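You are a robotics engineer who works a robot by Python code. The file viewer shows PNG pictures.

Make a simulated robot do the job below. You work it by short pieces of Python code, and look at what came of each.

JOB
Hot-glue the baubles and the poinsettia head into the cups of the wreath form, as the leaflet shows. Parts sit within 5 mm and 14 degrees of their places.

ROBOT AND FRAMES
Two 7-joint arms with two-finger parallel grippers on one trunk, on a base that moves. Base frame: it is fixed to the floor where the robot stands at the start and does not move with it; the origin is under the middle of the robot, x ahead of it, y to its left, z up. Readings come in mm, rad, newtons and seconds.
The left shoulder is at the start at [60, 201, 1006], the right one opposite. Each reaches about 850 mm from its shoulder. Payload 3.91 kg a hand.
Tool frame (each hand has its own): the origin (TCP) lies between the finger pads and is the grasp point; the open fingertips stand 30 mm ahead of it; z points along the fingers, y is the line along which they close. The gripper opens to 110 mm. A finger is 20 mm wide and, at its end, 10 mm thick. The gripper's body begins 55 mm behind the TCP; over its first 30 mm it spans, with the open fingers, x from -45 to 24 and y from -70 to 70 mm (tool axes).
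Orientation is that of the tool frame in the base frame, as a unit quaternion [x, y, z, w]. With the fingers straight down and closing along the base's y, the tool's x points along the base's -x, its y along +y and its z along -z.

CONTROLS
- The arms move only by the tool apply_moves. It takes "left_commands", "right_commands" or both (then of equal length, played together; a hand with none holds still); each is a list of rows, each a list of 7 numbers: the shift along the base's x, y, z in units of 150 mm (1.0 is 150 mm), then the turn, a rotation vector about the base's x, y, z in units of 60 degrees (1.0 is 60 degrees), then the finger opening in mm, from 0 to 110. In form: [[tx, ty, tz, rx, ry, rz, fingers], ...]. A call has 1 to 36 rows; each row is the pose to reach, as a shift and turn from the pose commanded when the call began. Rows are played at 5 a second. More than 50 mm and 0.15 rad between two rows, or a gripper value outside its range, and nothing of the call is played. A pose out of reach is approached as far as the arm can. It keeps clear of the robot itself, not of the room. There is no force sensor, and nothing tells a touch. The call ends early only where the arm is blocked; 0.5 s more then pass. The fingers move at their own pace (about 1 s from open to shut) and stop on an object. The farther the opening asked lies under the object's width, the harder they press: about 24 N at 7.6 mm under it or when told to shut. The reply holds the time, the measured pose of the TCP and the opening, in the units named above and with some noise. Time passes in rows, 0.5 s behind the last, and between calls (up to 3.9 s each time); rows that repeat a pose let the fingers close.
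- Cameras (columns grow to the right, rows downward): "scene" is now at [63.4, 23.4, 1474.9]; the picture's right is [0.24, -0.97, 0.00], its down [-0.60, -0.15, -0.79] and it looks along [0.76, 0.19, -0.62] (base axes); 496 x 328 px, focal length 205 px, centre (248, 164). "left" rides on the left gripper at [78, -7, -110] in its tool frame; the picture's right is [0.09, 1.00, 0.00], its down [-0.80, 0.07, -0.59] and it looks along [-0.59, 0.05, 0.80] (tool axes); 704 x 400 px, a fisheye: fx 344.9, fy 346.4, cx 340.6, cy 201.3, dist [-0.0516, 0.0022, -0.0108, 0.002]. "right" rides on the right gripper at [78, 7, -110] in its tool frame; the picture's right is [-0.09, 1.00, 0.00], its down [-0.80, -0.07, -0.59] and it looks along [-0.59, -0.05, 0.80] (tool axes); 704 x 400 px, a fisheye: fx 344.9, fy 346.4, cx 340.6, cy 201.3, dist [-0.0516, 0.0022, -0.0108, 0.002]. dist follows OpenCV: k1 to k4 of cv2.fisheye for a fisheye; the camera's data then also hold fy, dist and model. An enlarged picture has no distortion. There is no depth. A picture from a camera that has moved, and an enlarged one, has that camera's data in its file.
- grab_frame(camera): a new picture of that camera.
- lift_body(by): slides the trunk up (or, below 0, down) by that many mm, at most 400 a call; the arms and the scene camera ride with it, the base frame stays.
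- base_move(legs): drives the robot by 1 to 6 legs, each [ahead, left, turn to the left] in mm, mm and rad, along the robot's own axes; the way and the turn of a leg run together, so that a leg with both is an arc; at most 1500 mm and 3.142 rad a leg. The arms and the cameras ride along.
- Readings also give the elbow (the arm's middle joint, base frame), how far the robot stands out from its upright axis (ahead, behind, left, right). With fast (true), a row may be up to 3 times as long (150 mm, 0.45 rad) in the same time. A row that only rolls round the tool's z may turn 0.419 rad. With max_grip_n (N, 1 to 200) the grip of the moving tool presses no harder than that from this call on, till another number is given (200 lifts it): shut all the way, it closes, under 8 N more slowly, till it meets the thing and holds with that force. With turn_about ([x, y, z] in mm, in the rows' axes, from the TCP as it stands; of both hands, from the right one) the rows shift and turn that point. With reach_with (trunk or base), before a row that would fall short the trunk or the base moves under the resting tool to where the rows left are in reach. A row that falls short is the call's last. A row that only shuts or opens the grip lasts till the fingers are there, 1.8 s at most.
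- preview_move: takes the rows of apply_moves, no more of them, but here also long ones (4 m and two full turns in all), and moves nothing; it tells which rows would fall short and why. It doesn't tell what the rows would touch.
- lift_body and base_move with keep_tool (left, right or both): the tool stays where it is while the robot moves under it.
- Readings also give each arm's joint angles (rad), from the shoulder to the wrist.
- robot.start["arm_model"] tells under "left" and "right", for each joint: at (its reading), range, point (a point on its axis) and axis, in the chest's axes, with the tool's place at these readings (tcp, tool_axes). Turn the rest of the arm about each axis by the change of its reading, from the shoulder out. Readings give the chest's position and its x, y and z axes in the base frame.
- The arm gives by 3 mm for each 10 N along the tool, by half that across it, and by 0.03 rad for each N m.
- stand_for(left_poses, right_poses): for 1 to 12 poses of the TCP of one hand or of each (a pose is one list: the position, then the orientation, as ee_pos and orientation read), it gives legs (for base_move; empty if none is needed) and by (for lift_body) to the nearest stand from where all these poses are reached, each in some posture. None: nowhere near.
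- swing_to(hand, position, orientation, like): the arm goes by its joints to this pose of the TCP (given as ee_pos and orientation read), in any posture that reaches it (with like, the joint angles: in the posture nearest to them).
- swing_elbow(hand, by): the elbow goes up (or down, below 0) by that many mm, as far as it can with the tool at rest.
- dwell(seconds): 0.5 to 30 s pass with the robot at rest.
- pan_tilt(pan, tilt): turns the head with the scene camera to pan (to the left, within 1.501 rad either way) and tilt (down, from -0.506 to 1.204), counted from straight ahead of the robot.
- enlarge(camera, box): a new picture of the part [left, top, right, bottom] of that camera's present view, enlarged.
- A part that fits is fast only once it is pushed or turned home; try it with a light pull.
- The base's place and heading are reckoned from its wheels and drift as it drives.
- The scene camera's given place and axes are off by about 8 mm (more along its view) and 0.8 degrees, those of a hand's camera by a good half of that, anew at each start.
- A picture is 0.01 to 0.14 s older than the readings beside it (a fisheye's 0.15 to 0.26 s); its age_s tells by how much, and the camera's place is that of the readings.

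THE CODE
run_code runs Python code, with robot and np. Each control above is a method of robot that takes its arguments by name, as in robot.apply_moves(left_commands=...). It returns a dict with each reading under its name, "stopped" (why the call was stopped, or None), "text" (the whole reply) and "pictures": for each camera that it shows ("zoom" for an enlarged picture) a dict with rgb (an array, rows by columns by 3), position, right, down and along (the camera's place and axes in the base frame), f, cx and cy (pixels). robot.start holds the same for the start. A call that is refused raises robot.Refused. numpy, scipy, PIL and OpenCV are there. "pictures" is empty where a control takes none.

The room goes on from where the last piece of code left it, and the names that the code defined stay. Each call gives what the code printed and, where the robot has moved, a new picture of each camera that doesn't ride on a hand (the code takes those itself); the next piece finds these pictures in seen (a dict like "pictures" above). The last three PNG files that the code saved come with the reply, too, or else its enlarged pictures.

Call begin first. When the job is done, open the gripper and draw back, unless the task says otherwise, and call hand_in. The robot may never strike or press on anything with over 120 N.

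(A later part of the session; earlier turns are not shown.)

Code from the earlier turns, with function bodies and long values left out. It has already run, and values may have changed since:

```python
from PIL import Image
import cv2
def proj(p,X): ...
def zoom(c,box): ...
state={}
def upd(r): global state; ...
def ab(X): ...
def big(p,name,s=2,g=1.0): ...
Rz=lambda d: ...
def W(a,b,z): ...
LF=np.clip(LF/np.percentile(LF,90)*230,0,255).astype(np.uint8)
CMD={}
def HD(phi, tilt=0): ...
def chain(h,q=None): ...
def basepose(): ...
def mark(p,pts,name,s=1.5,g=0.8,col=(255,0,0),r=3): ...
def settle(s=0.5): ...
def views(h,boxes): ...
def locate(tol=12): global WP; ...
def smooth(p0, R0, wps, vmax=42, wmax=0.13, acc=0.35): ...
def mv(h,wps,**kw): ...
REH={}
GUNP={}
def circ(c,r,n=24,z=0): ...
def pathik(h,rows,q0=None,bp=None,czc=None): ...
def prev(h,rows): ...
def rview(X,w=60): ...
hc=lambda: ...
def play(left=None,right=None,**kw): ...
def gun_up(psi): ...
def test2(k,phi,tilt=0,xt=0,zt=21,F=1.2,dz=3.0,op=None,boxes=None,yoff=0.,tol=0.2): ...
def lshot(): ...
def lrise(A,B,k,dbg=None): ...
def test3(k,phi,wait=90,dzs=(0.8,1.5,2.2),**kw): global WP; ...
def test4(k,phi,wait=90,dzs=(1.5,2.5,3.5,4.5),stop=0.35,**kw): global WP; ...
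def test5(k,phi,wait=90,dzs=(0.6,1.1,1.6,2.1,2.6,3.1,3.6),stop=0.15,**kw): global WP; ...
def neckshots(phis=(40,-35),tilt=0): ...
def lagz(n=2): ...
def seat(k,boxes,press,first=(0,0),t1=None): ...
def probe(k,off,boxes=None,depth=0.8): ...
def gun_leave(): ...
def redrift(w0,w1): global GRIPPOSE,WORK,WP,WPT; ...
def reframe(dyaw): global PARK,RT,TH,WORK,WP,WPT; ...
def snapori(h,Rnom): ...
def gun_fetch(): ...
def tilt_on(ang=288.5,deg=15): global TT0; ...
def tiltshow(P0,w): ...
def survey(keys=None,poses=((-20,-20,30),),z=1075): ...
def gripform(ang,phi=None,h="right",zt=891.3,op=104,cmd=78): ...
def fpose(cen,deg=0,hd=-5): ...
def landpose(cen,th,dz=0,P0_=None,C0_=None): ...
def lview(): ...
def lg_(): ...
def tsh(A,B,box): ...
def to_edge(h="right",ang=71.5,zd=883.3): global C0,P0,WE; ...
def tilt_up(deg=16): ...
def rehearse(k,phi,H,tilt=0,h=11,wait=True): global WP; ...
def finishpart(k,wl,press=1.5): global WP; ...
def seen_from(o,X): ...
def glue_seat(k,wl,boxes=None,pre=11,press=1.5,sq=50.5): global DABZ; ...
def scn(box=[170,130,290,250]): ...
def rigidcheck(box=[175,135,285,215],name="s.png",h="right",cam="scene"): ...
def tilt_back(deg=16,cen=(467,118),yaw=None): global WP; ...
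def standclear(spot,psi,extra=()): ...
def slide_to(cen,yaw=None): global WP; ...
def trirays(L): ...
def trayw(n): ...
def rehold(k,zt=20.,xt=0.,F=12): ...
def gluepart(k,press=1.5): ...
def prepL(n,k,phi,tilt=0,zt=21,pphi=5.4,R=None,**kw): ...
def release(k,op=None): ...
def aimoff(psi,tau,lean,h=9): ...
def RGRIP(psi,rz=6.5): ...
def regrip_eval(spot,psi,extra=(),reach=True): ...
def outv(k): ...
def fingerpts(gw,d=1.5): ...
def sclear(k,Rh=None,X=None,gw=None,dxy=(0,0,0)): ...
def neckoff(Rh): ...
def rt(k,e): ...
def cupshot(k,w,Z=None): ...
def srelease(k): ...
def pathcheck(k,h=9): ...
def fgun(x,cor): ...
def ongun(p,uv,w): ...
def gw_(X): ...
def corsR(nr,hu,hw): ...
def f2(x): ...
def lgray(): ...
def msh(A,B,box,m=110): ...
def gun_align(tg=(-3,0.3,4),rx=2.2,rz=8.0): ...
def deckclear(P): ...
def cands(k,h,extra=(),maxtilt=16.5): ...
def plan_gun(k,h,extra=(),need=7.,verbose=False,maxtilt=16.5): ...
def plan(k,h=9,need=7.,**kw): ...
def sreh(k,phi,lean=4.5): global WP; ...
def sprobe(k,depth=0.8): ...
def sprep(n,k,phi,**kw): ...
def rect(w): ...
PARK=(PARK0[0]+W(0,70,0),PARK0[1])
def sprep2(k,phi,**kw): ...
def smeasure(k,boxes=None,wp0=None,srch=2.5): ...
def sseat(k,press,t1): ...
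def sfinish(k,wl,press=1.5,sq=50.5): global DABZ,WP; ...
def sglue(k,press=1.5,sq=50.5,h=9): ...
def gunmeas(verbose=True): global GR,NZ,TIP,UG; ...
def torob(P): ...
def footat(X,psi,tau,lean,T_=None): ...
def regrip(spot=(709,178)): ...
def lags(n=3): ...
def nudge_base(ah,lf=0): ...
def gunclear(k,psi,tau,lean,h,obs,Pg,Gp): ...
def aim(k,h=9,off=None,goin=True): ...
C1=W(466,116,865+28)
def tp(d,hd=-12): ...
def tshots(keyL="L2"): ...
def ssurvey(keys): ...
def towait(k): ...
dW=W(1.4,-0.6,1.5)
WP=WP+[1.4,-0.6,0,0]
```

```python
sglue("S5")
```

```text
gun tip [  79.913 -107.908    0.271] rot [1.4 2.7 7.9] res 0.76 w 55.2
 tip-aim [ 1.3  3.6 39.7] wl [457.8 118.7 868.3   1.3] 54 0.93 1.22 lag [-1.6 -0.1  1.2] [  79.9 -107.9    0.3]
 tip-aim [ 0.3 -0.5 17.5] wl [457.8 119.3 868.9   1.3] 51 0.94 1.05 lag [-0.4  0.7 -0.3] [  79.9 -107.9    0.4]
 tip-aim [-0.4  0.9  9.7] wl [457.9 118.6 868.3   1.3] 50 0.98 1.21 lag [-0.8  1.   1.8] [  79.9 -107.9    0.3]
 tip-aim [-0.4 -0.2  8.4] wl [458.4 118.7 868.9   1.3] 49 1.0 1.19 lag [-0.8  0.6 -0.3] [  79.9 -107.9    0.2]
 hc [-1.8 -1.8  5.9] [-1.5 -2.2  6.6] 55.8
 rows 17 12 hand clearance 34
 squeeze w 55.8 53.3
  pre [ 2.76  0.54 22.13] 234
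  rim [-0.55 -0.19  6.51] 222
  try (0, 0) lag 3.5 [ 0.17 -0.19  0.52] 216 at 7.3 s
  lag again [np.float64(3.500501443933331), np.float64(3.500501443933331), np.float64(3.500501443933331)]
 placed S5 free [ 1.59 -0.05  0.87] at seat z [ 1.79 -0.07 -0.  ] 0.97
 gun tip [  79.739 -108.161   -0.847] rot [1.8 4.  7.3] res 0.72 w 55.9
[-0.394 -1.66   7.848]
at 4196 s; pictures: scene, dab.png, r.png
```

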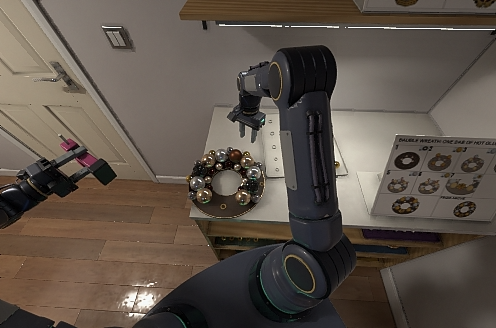

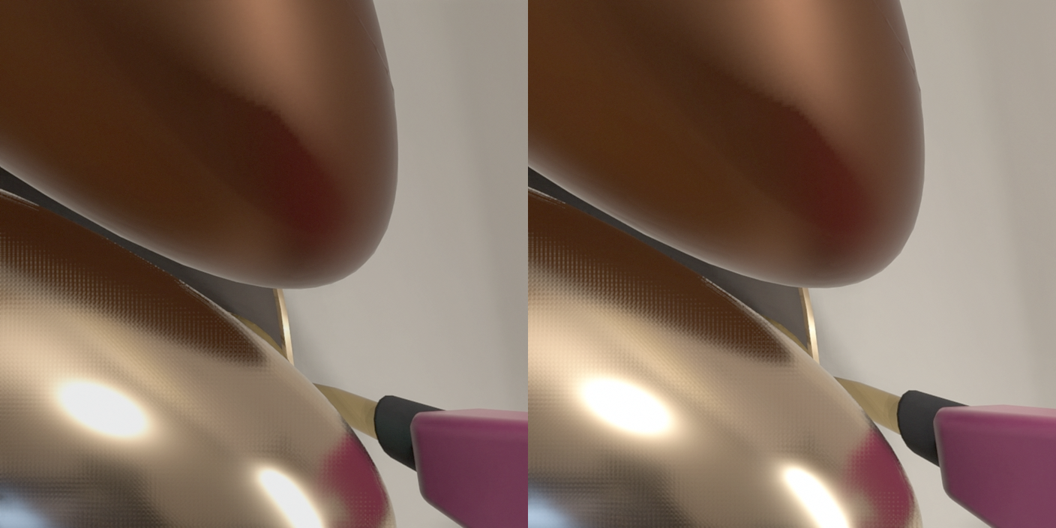

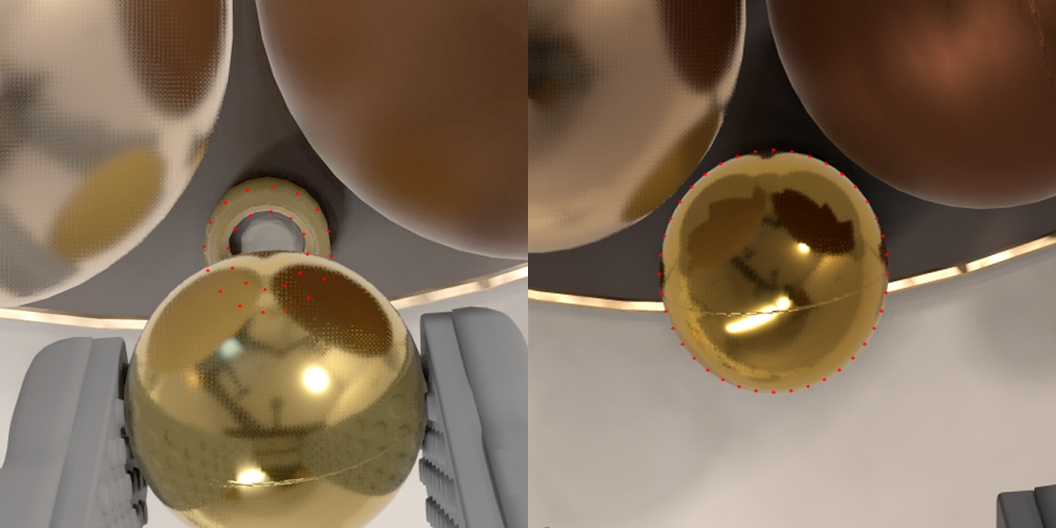

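```python
sprep("sg4","S7",-93)
```

```text
hover [ 562.282 -324.256  886.446] [ 562.141 -324.259  886.8  ] 0.96
 at [ 561.583 -324.027  886.055] [0.884 0.277 0.012] 0.93
 held [ 6.547 -0.158 20.588] 0.97 30.8 30.8
 in hand [ 6.38  -0.107 20.827] 0.9 q [-0.442, 0.384, -0.738, 2.058, -0.019, 0.677, 1.892]
 clear ball/fingers (2.9, [6.5, 6.4]) seen (256, 0.9078014184397163, np.float64(1.6850274101838254))
 at pre [ 3.29 -1.1  21.49] (183, 0.9014778325123153, np.float64(1.502152843213591))
 pre [ 3.3  -1.08 21.51] above rim [0.27 0.36 6.74] down [0.62 0.28 0.34] lag -0.8 form [460.9 119.4 870.2   1.7] [460.5 119.3 870.7   1.7]
 nozzle off vertical 12 skipped 3  gun plan (-40, 6, 8, 9.0)
 path in [ 9.3 99.  15.9] out [12.3 99.  23. ]
 hold (array([ 6.455, -0.14 , 20.764]), 0.975)
at 4224 s; pictures: scene, p.png, r.png
```

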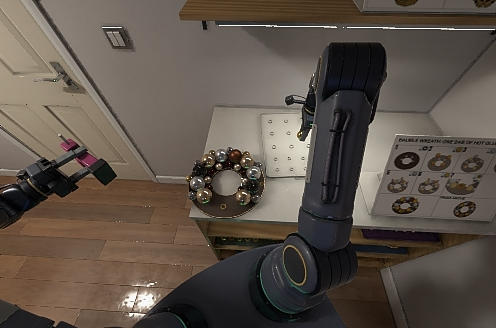

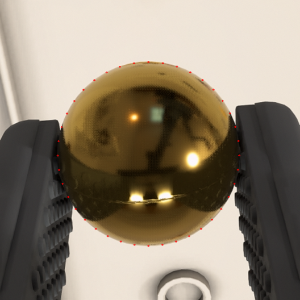

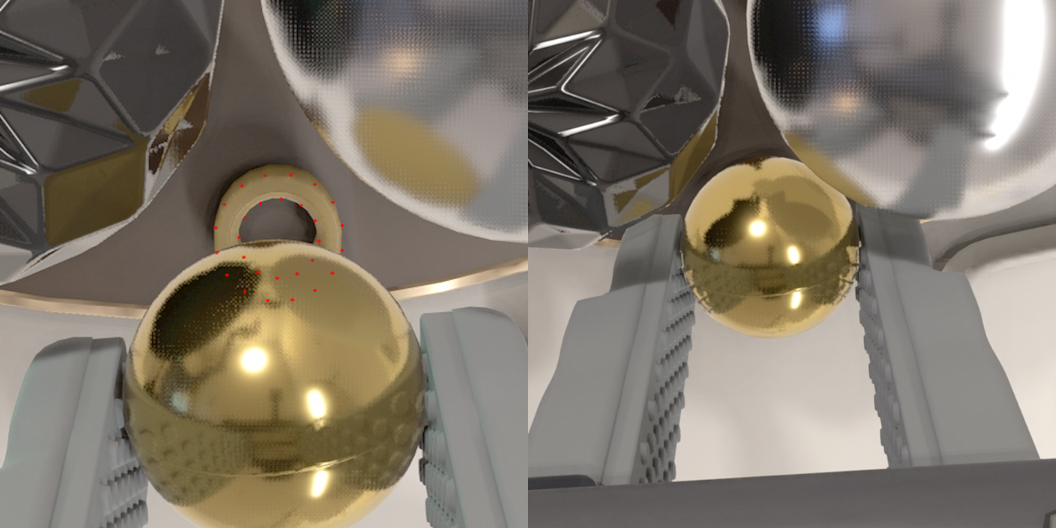

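```python
sglue("S7")
```

```text
gun tip [  81.238 -107.329   -0.246] rot [1.3 4.6 8. ] res 0.71 w 55.9
 tip-aim [ 2.7  2.3 38.9] wl [459.1 117.6 868.6   1.4] 25 0.93 1.54 lag [-0.7 -0.1  0.3] [  81.2 -107.3   -0.2]
 tip-aim [ 2.5 -1.7  7.9] wl [456.4 119.2 869.6   1.5] 17 0.81 1.46 lag [-1.5  0.3  0.9] [  81.3 -107.3   -0.3]
 tip-aim [-0.7 -4.   9.2] wl [457.3 123.1 869.3   1.4] 17 0.85 1.77 lag [-0.7 -0.8  0.8] [  81.3 -107.3   -0.3]
 tip-aim [1.  3.4 8.6] wl [456.7 119.8 869.8   1.2] 18 0.78 1.24 lag [-1.5 -0.3  1.1] [  81.2 -107.3   -0.2]
 tip-aim [ 0.3 -0.4  9. ] wl [457.  120.3 869.9   1. ] 18 0.86 1.48 lag [-1.  -0.3  0.7] [  81.3 -107.3   -0.3]
 hc [-0.4 -1.7  7.8] [-0.1 -1.8  8.3] 55.9
 rows 18 11 hand clearance 62
 squeeze w 55.9 52.7
  pre [ 2.33  0.86 20.37] 188
  rim [ 0.31 -1.07  7.26] 170
  try (0, 0) lag 2.0 [0.14 0.44 0.08] 161 at 7.7 s
 placed S7 free [1.56 0.35 0.92] at seat z [ 1.76  0.33 -0.  ] 0.97
 gun tip [  80.238 -108.602   -1.903] rot [1.8 6.3 6.8] res 0.71 w 56.0
[ 1.303 -1.464  9.492]
at 4249 s; pictures: scene, dab.png, r.png
```

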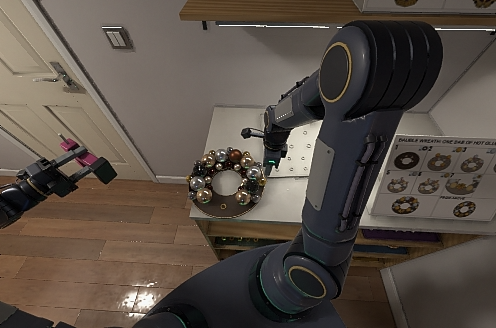

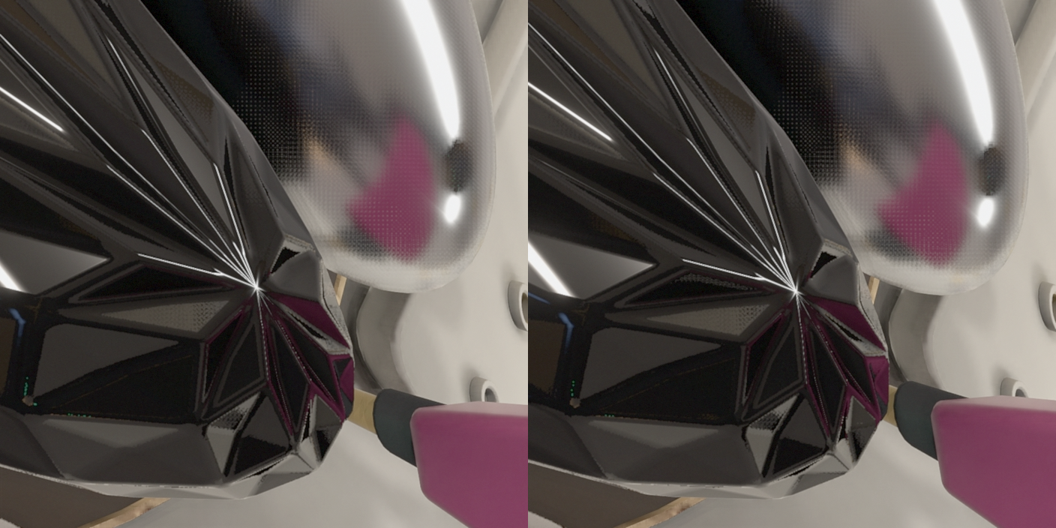

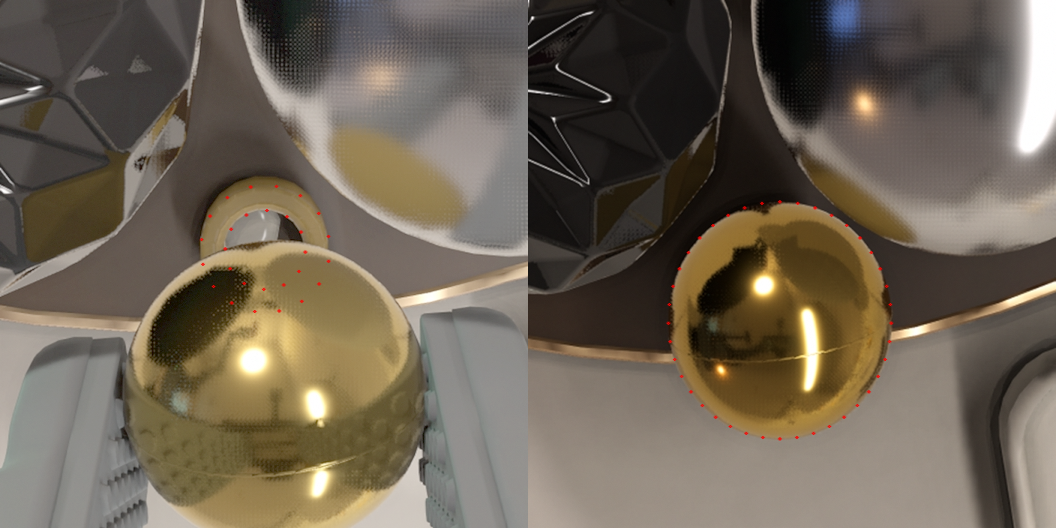

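```python
settle(20); gunmeas(); print(hc())
to_edge(zd=884.3)
mv("right",[fpose(C1)],vmax=12,acc=0.2); settle()
A=tshots(); play(right=[tp(d) for d in np.linspace(0,16,28)]); settle(1.5); B=tshots()
Image.fromarray(np.hstack([A[0],B[0]])).save("l.png"); Image.fromarray(np.hstack([A[1],B[1]])[:470]).save("r.png"); big(zoom("scene",[170,125,285,210]),"s.png",2,0.7)
```

```text
gun tip [  80.306 -108.577   -1.899] rot [1.8 6.2 6.8] res 0.70 w 56.0
[ 1.289 -1.496  9.476]
track [459.555 116.564 871.432   1.641] n 375/435 rms 1.61
track [459.591 117.163 870.703   1.688] n 287/328 rms 1.40
[-3.161  1.545 -0.4  ]
form grip 91.0
track [465.759 206.856 870.745   1.165] n 99/123 rms 1.49
deep 90.8
track [464.953 206.243 871.283   0.547] n 97/115 rms 1.28
track [464.621 205.474 875.959   0.232] n 98/110 rms 1.44
track [464.519 205.795 898.91    0.259] n 100/111 rms 1.38
at 4307 s; pictures: scene, l.png, r.png, s.png
```

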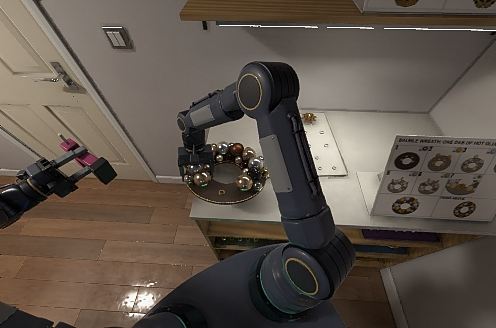

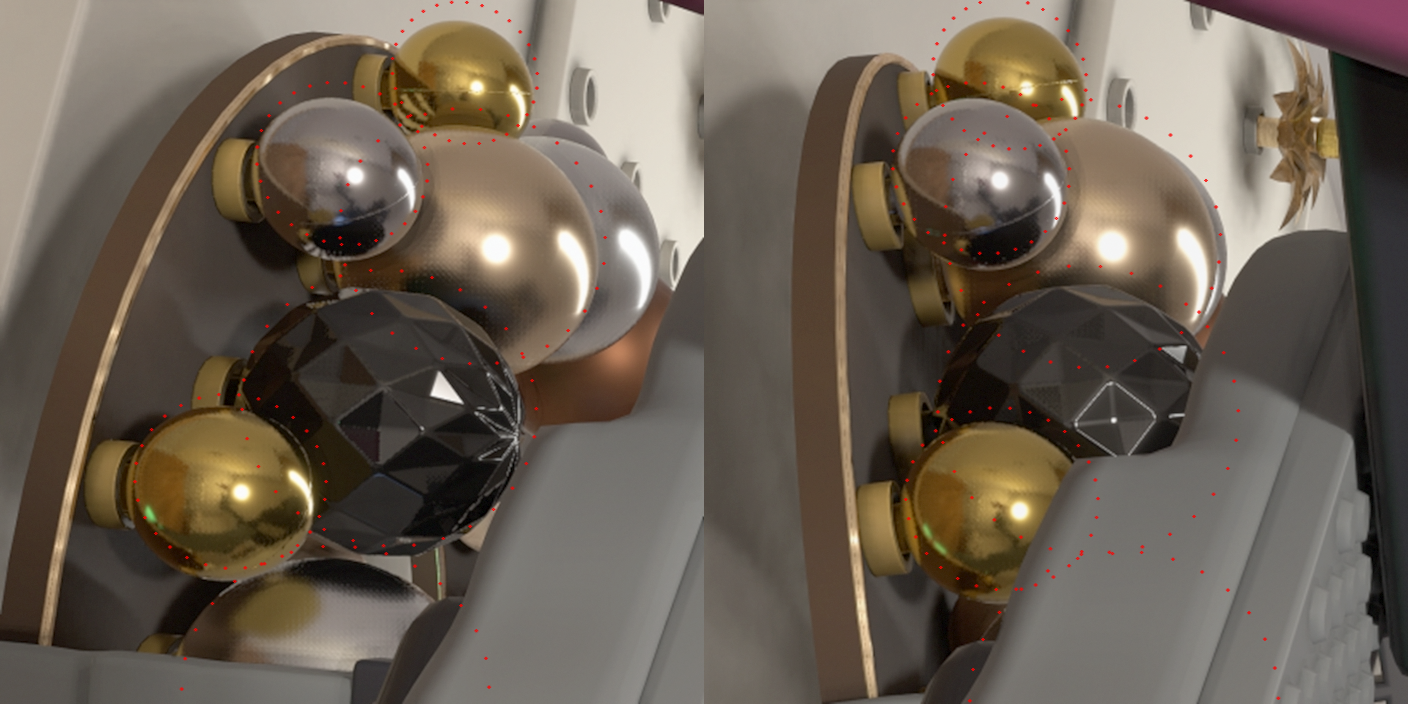

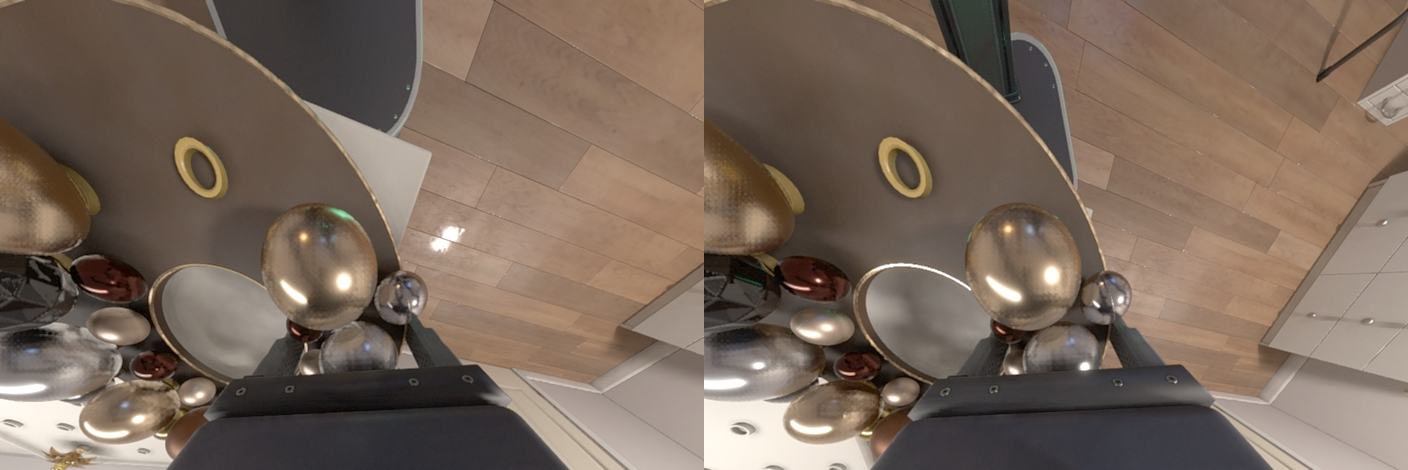

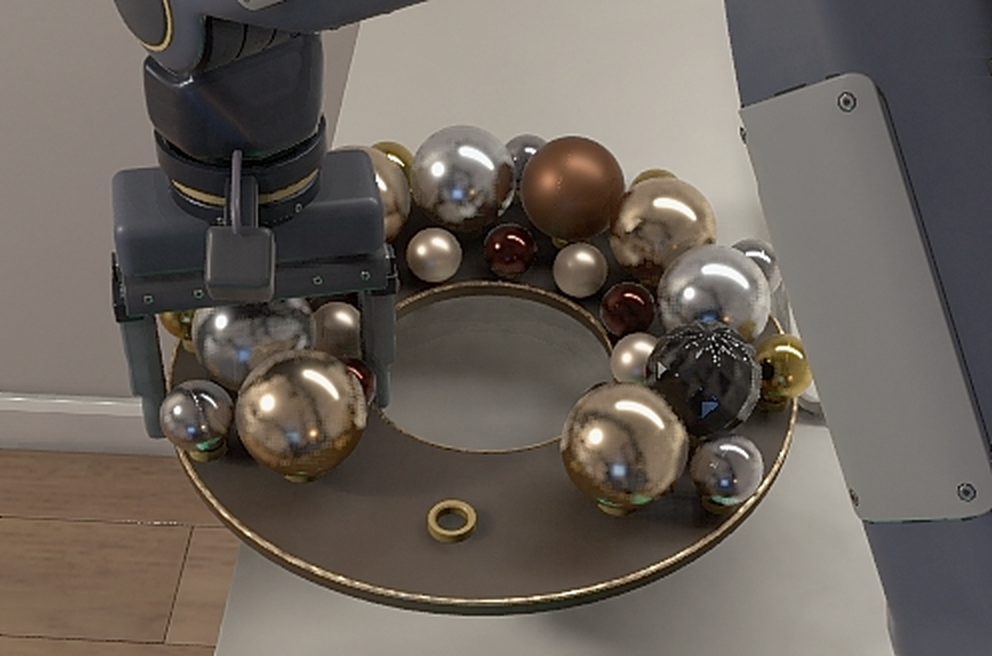

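```python
tilt_back(16,cen=(460,118),yaw=2)
ssurvey(["S1","S3","S5","S7"])
mv("right",[(W(600,0,1040),HD(5.4))])
print(type(LF), LF.keys() if isinstance(LF,dict) else getattr(LF,'shape',None))
big(zoom("scene",[375,130,496,220]),"s.png",2.6,0.8)
big(LF,"lf.png",2,0.9) if isinstance(LF,dict) else Image.fromarray(LF).save("lf.png")
```

```text
track [464.316 205.786 870.651   0.276] n 102/120 rms 1.41
track [460.551 118.896 870.413   1.915] n 451/532 rms 1.55
S1 free [1.29 0.31 1.57] seat z [ 1.63  0.27 -0.  ] was [ 1.68  0.24 -0.  ] 0.97
S3 free [1.66 0.22 0.42] seat z [ 1.75  0.21 -0.  ] was [ 1.77  0.21 -0.  ] 0.91
S5 free [ 1.6  -0.12  0.49] seat z [ 1.71 -0.12 -0.  ] was [ 1.79 -0.07 -0.  ] 0.99
S7 free [1.55 0.35 1.37] seat z [ 1.84  0.33 -0.  ] was [ 1.76  0.34 -0.  ] 0.97
<class 'numpy.ndarray'> (1188, 1680, 3)
at 4350 s; pictures: scene, r.png, s.png, lf.png
```

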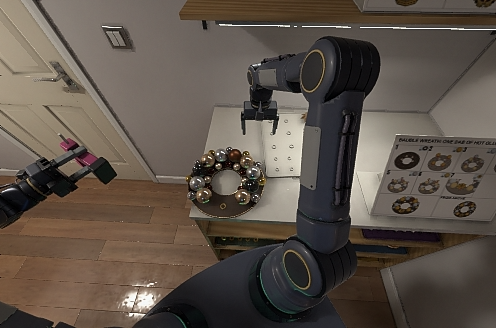

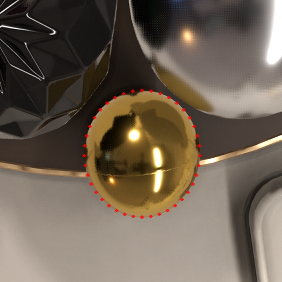

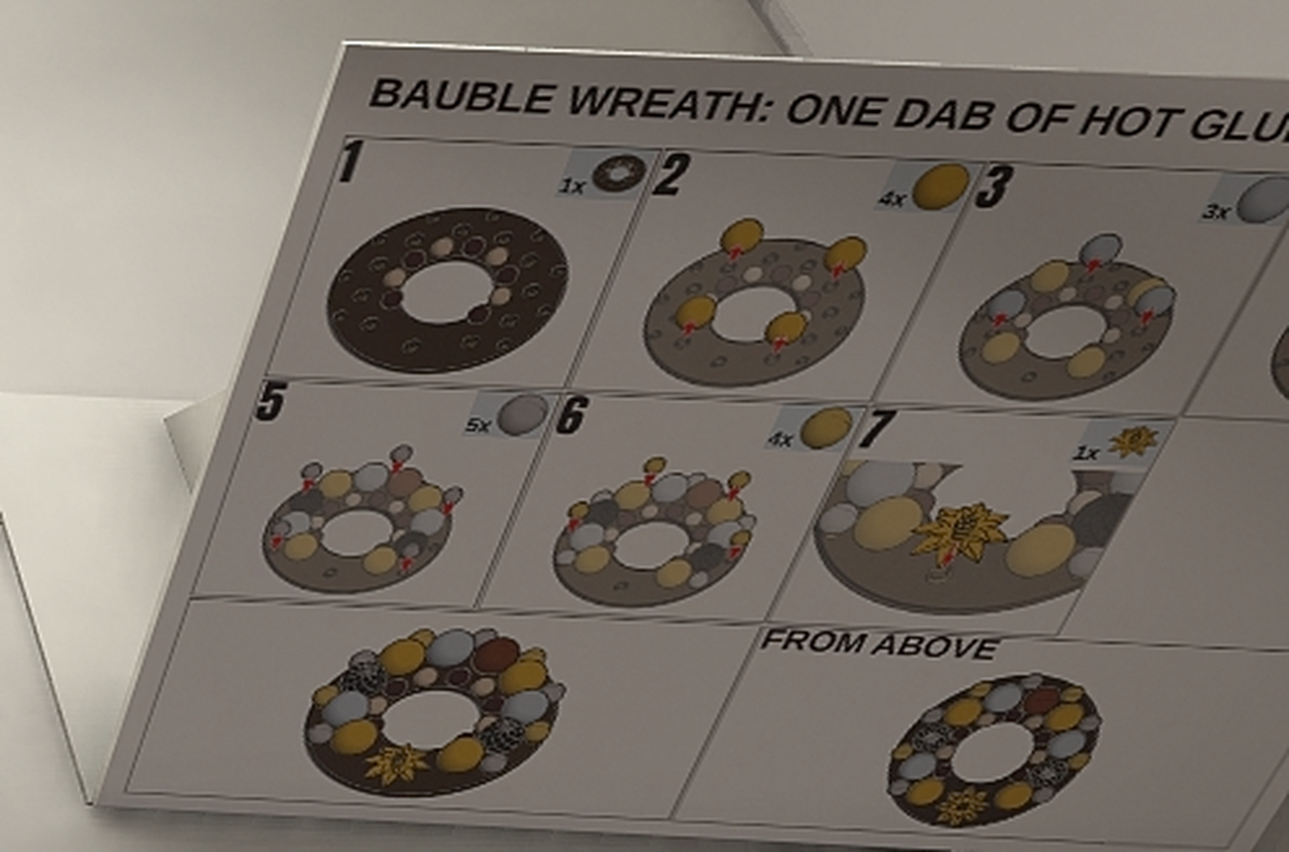

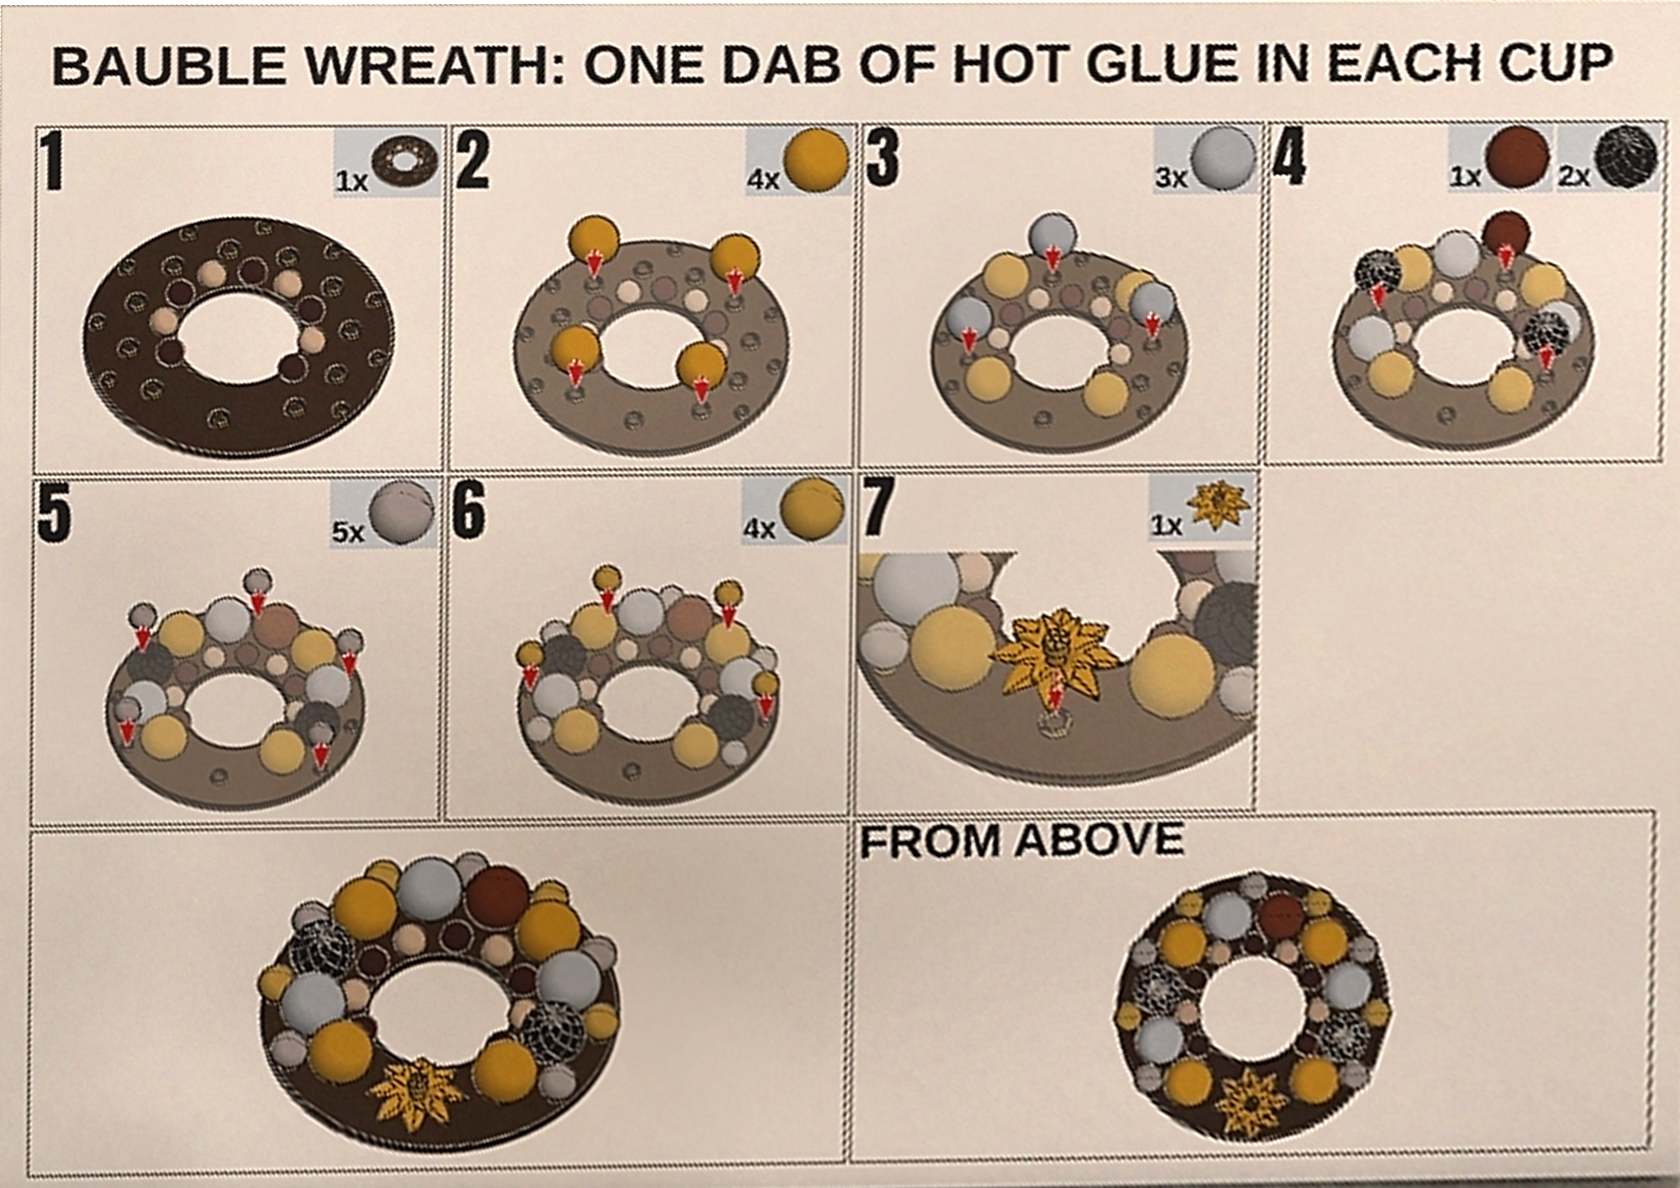

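```python
a1=cv2.resize(LF[1050:1160,1195:1305],(660,660),interpolation=cv2.INTER_CUBIC); a2=cv2.resize(LF[590:750,975:1135],(660,660),interpolation=cv2.INTER_CUBIC); Image.fromarray(np.hstack([a1,a2])).save("lf.png")
XP=W(843,-220,890); Rh=HD(0,25); rows=smooth(*CMD["right"],[(XP-Rh.apply([0,0,120]),Rh)]); print(ab(rows[-1][0]),prev("right",rows)); o=pathik("right",rows); print(o[-1][2])
play(right=[(p,r,60) for p,r in rows]); settle(); ZP1=rview(XP,130); big(ZP1,"r.png",1.3,0.8)
```

```text
[ 792.286 -220.     998.757] every row is in reach
[array([ 135., -138., 1140.]), array([ 420., -204., 1309.]), array([ 706., -220., 1185.])]
at 4354 s; pictures: scene, lf.png, r.png
```

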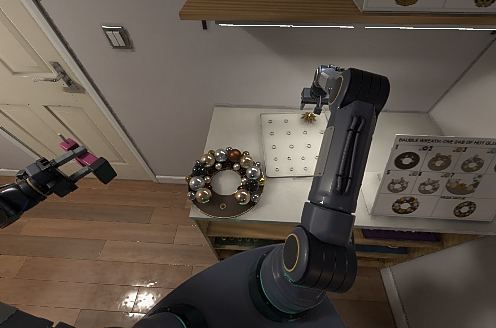

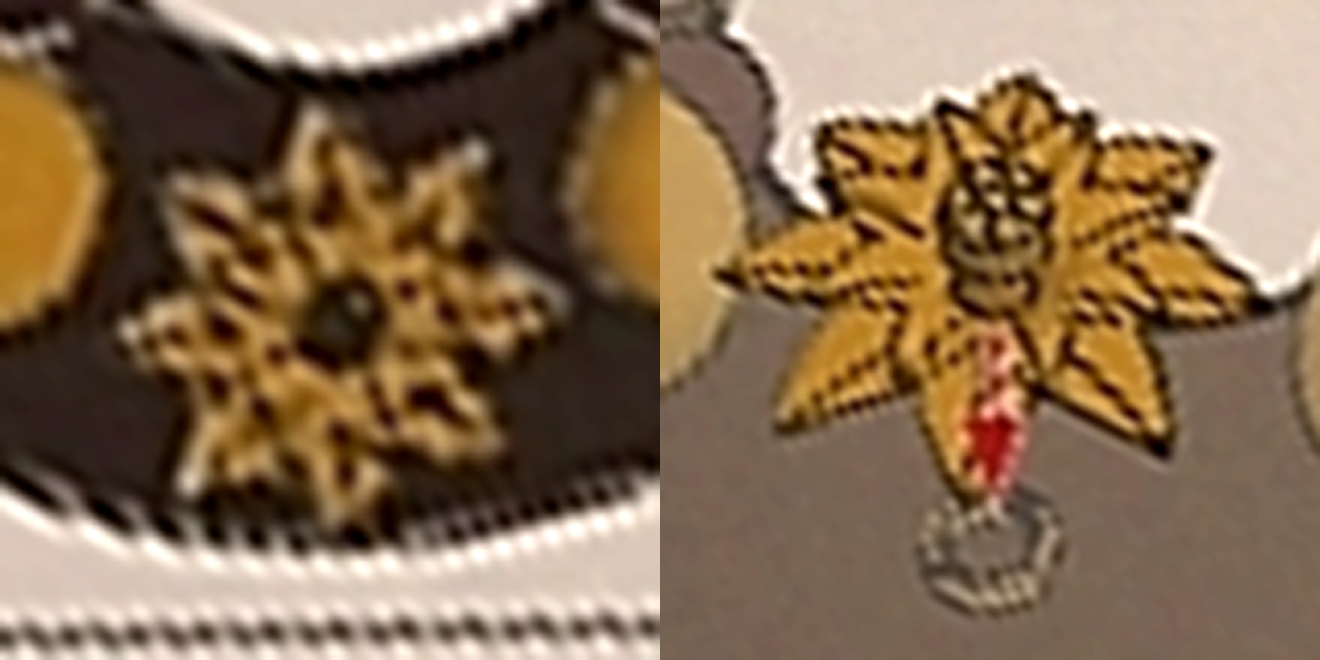

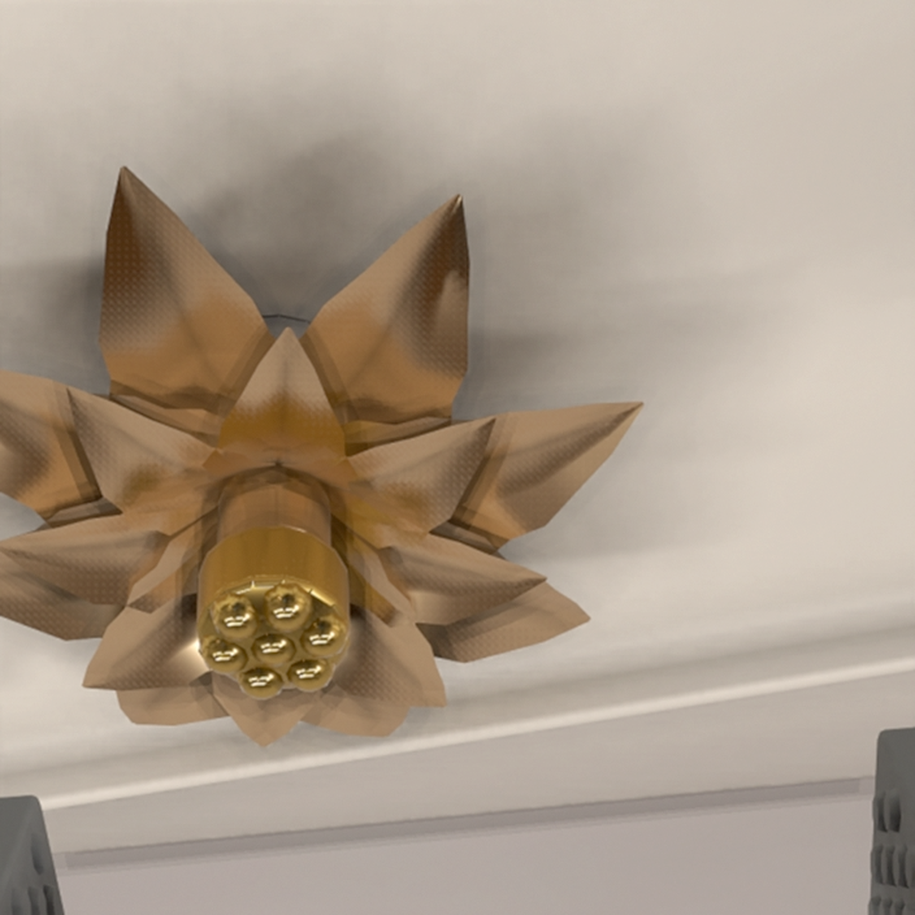

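```python
XP=W(846,-228,897); VP=[]
for db,da,tl in ((0,8,22),(70,0,25),(-60,-10,25)):
    Rh=HD(0,tl); rows=smooth(*CMD["right"],[(XP+W(da,db,0)-Rh.apply([0,0,105]),Rh)]); t=prev("right",rows)
    if not t.startswith("every"): print(t[:120]); continue
    play(right=rows); settle(); VP.append(rview(XP,150))
for i,v in enumerate(VP): big(v,"v%d.png"%i,1.3,0.8)
```

```text
at 4359 s; pictures: scene, v0.png, v1.png, v2.png
```

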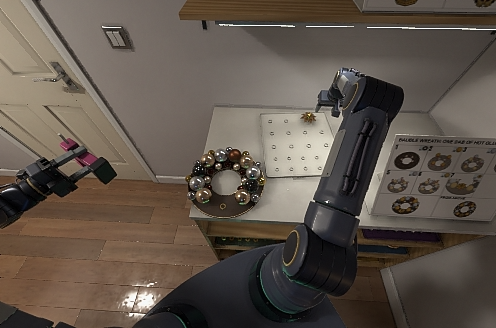

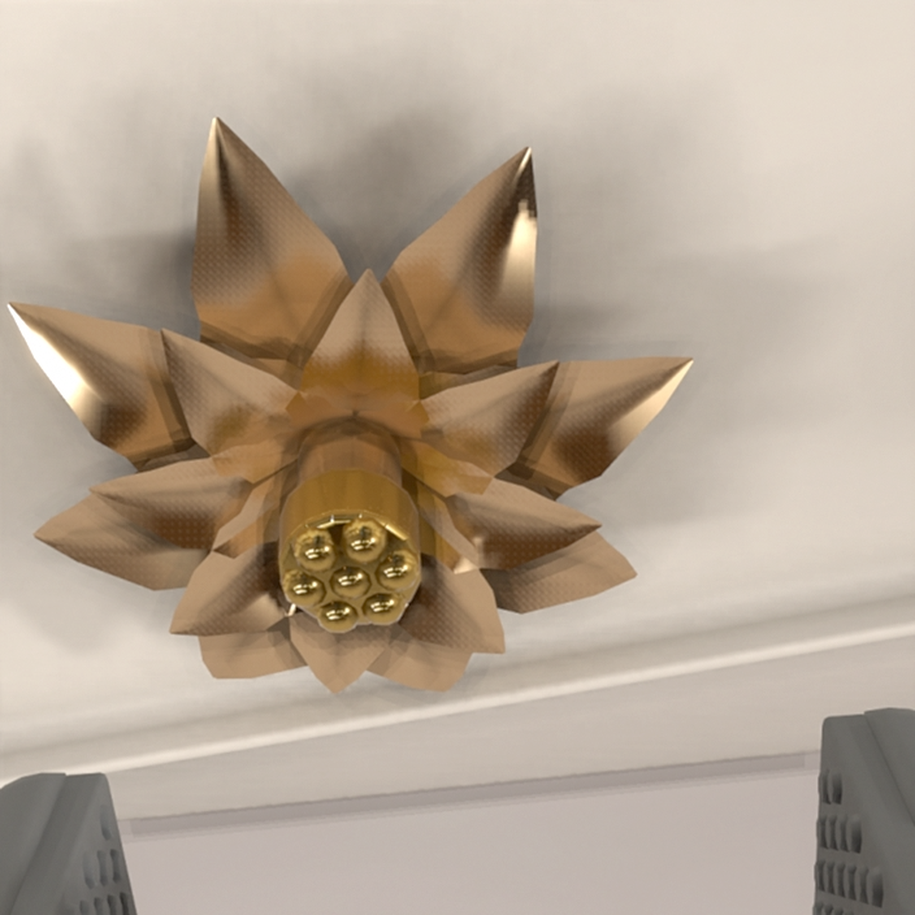

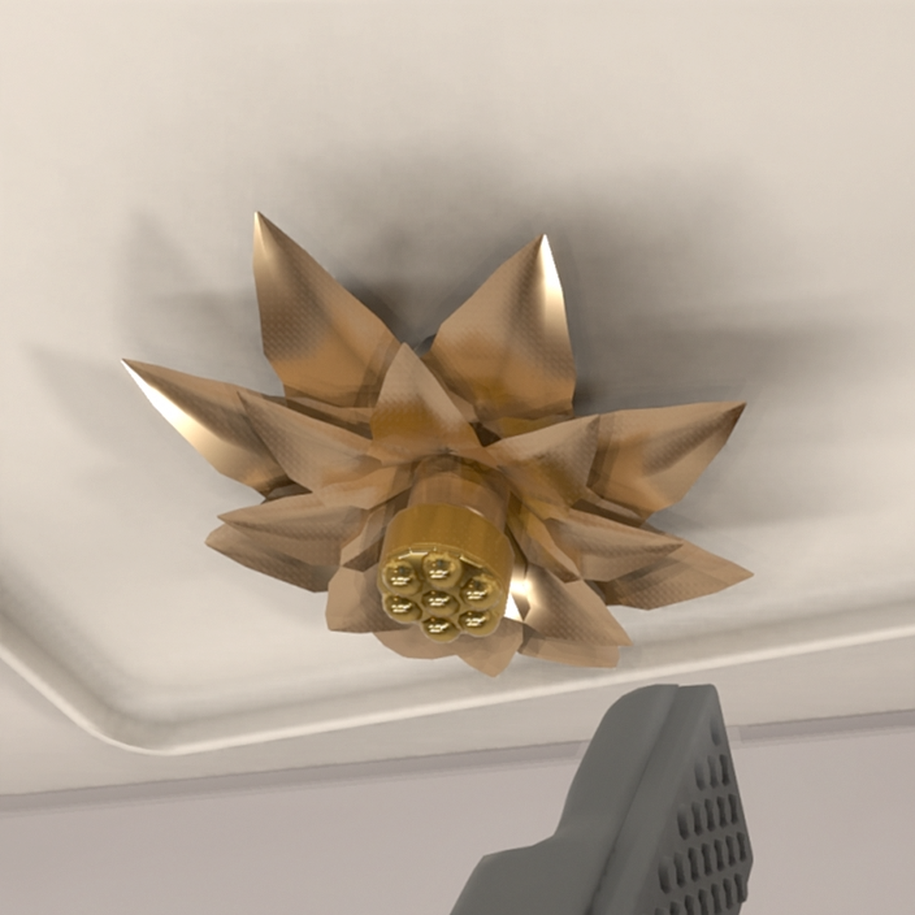

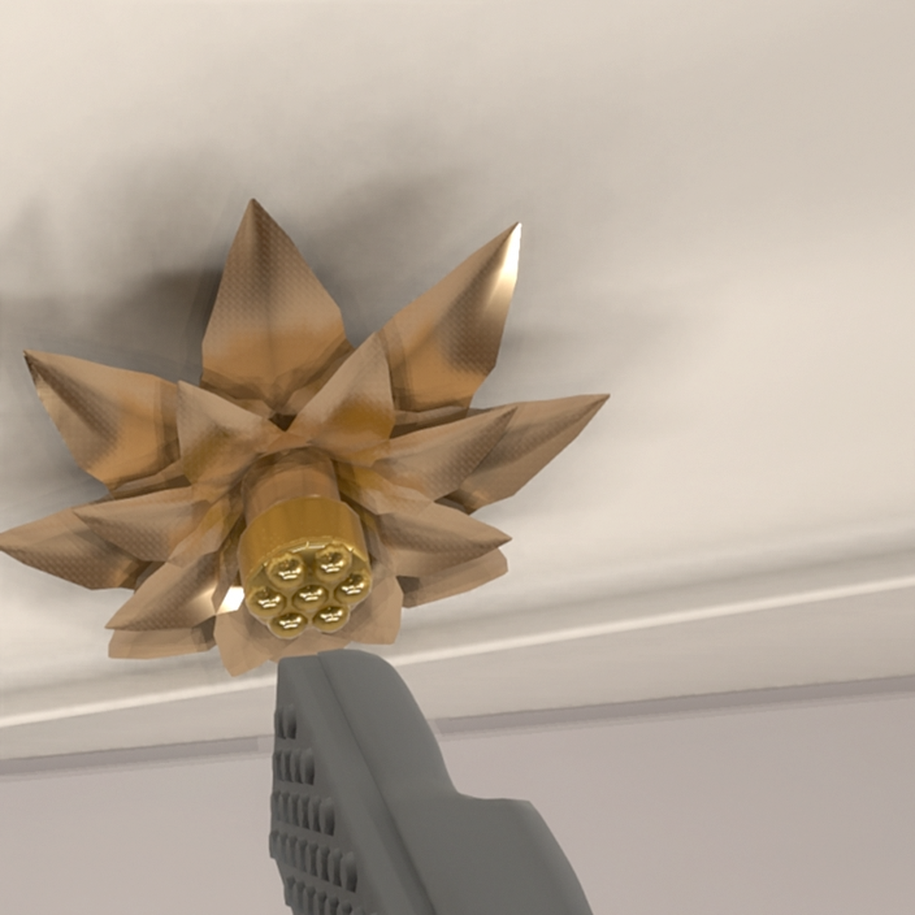

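```python
def ray2(p,u,v):
    d=np.array(p["along"])+(u-p["cx"])/p["f"]*np.array(p["right"])+(v-p["cy"])/p["f"]*np.array(p["down"]); return np.array(p["position"]),d/np.linalg.norm(d)
def tri2(obs):
    A=np.zeros((3,3)); b=np.zeros(3); L=[ray2(p,u,v) for p,u,v in obs]
    for o,d in L: M=np.eye(3)-np.outer(d,d); A+=M; b+=M@o
    Y=np.linalg.solve(A,b); return Y,max(np.linalg.norm(np.cross(Y-o,d)) for o,d in L)
cor={"bead":[(351,582),(440,603),(310,597)],"O1":[(217,117),(257,212),(252,199)],"O2":[(529,147),(545,235),(520,222)],"O3":[(693,359),(747,403),(610,395)],"O4":[(637,574),(753,574),(507,568)],"O8":[(9,303),(121,359),(24,351)],"O7":[(33,537),(205,542),(-1,549)],
"I1":[(370,268),(405,343),(381,329)],"I2":[(559,362),(598,415),(517,407)],"I3":[(602,526),(683,543),(512,539)],"I8":[(162,329),(238,391),(178,380)],"I7":[(89,491),(217,518),(73,510)]}
PT3={}
for k,c in cor.items():
    Y,r_=tri2([(p,u/1.3,v/1.3) for p,(u,v) in zip(VP,c)]); PT3[k]=ab(Y)
B_=PT3["bead"]
for k,Y in PT3.items(): d=Y-B_; print(k,Y.round(1),"r %.1f ang %.1f"%(np.hypot(*d[:2]),np.degrees(np.arctan2(d[1],d[0]))%360))
Bw=W(*B_); pts=[]
for z,r_ in ((-1.5,8),(-10,8)): pts+=circ(Bw+[0,0,z],r_,24)
mark(VP[0],pts,"v0.png",1.3,0.8,r=1)
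Pl=views("left",[None])[0]; print(proj(Pl,Bw)); u,v=proj(Pl,Bw-[0,0,20]); Zl=views("left",[[int(u-17),int(v-17),int(u+17),int(v+17)]])[0]; big(Zl,"l.png",1,0.7)
```

```text
bead [ 846.7 -240.7  907.1] r 0.0 ang 0.0
O1 [ 804.5 -249.   883.2] r 43.0 ang 191.1
O2 [ 811.1 -216.5  883.1] r 43.0 ang 145.8
O3 [ 838.8 -198.2  883.2] r 43.2 ang 100.5
O4 [ 870.6 -204.8  883.3] r 43.1 ang 56.2
O8 [ 822.7 -276.5  883.5] r 43.1 ang 236.2
O7 [ 853.1 -281.6  886.3] r 41.4 ang 278.9
I1 [ 815.7 -234.2  894.3] r 31.6 ang 168.2
I2 [ 829.6 -214.8  893.9] r 31.1 ang 123.4
I3 [ 853.  -210.2  893.8] r 31.2 ang 78.2
I8 [ 821.1 -258.   893.5] r 30.9 ang 214.0
I7 [ 840.7 -271.2  894. ] r 31.1 ang 258.9
[275.825 117.958]
at 4359 s; pictures: v0.png, l.png
```

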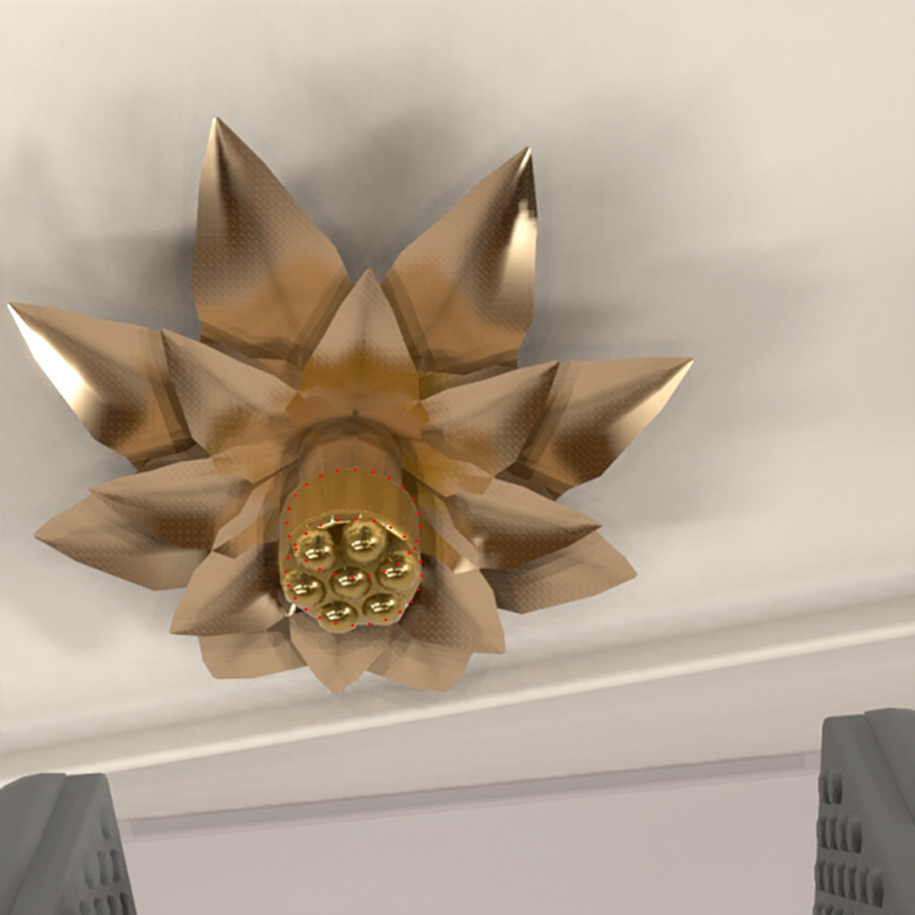

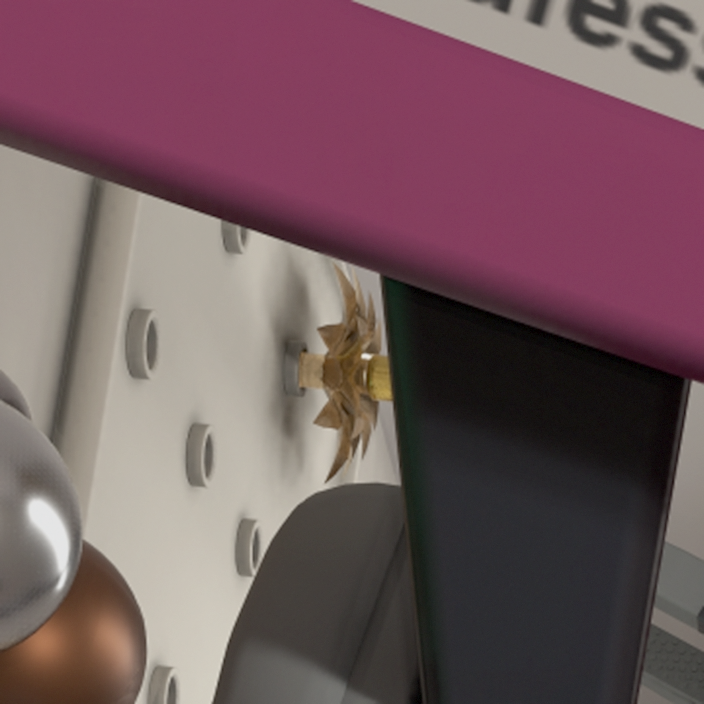

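```python
mv("right",[(W(720,-180,1030),None),(W(560,20,1050),HD(5.4))])
def nudge_base(ah,lf=0):
    l0=lags(4); x0,y0,t0=state["robot x, y, heading"]
    r=upd(robot.base_move(legs=[[float(ah),float(lf),0.]])); print("stopped",r.get("stopped")); settle(); x1,y1,t1=state["robot x, y, heading"]; Rr=Rz(np.degrees(t1-t0))
    for h in ("left","right"): CMD[h]=[Rr.apply(CMD[h][0]-[x0,y0,0])+[x1,y1,0],Rr*CMD[h][1]]
    l1=lags(4); d=(l1-l0).mean(0); d[2]=0
    for h in ("left","right"): CMD[h][0]=CMD[h][0]+W(*d)
    print("base",basepose(),"lags",l0.tolist(),l1.tolist(),"turn",np.degrees(t1-t0))
nudge_base(-15,-86); bp=basepose()
mv("left",[PARK],vmax=20,acc=0.25); settle(); gunmeas(); print(hc())
w_old=WP.copy(); locate(); print(WP-w_old)
for tl in (6,8,10,12):
    Rh=HD(0,tl); tip=W(846.7,-240.7,897); print(tl,prev("right",smooth(*CMD["right"],[(W(700,-200,1020),Rh),(tip-Rh.apply([0,0,30])+[0,0,60],Rh),(tip-Rh.apply([0,0,30])+W(6,0,0),Rh)],vmax=100))[:100])
```

```text
stopped None
base [ 11.984 -74.742  30.671] lags [[-0.6, -1.0, 0.9], [-2.0, 1.0, 0.6]] [[0.6, -1.7, -0.0], [-2.6, -1.9, -0.0]] turn 0.17188733853925348
 gun tip [  80.531 -108.448   -1.495] rot [1.8 5.8 6.9] res 0.72 w 56.0
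[ 1.239 -1.522  9.41 ]
track [459.847 118.764 870.183   1.951] n 545/664 rms 1.69
[-0.704 -0.131 -0.117  0.036]
6 right hand would fall short: row 8, 9 (row 8: joint 4 at its end (1 is at the shoulder); short by 9.
8 every row is in reach
10 every row is in reach
12 every row is in reach
at 4372 s; pictures: scene, 6025_zoom.png, 6028_zoom.png, 6029_zoom.png
```

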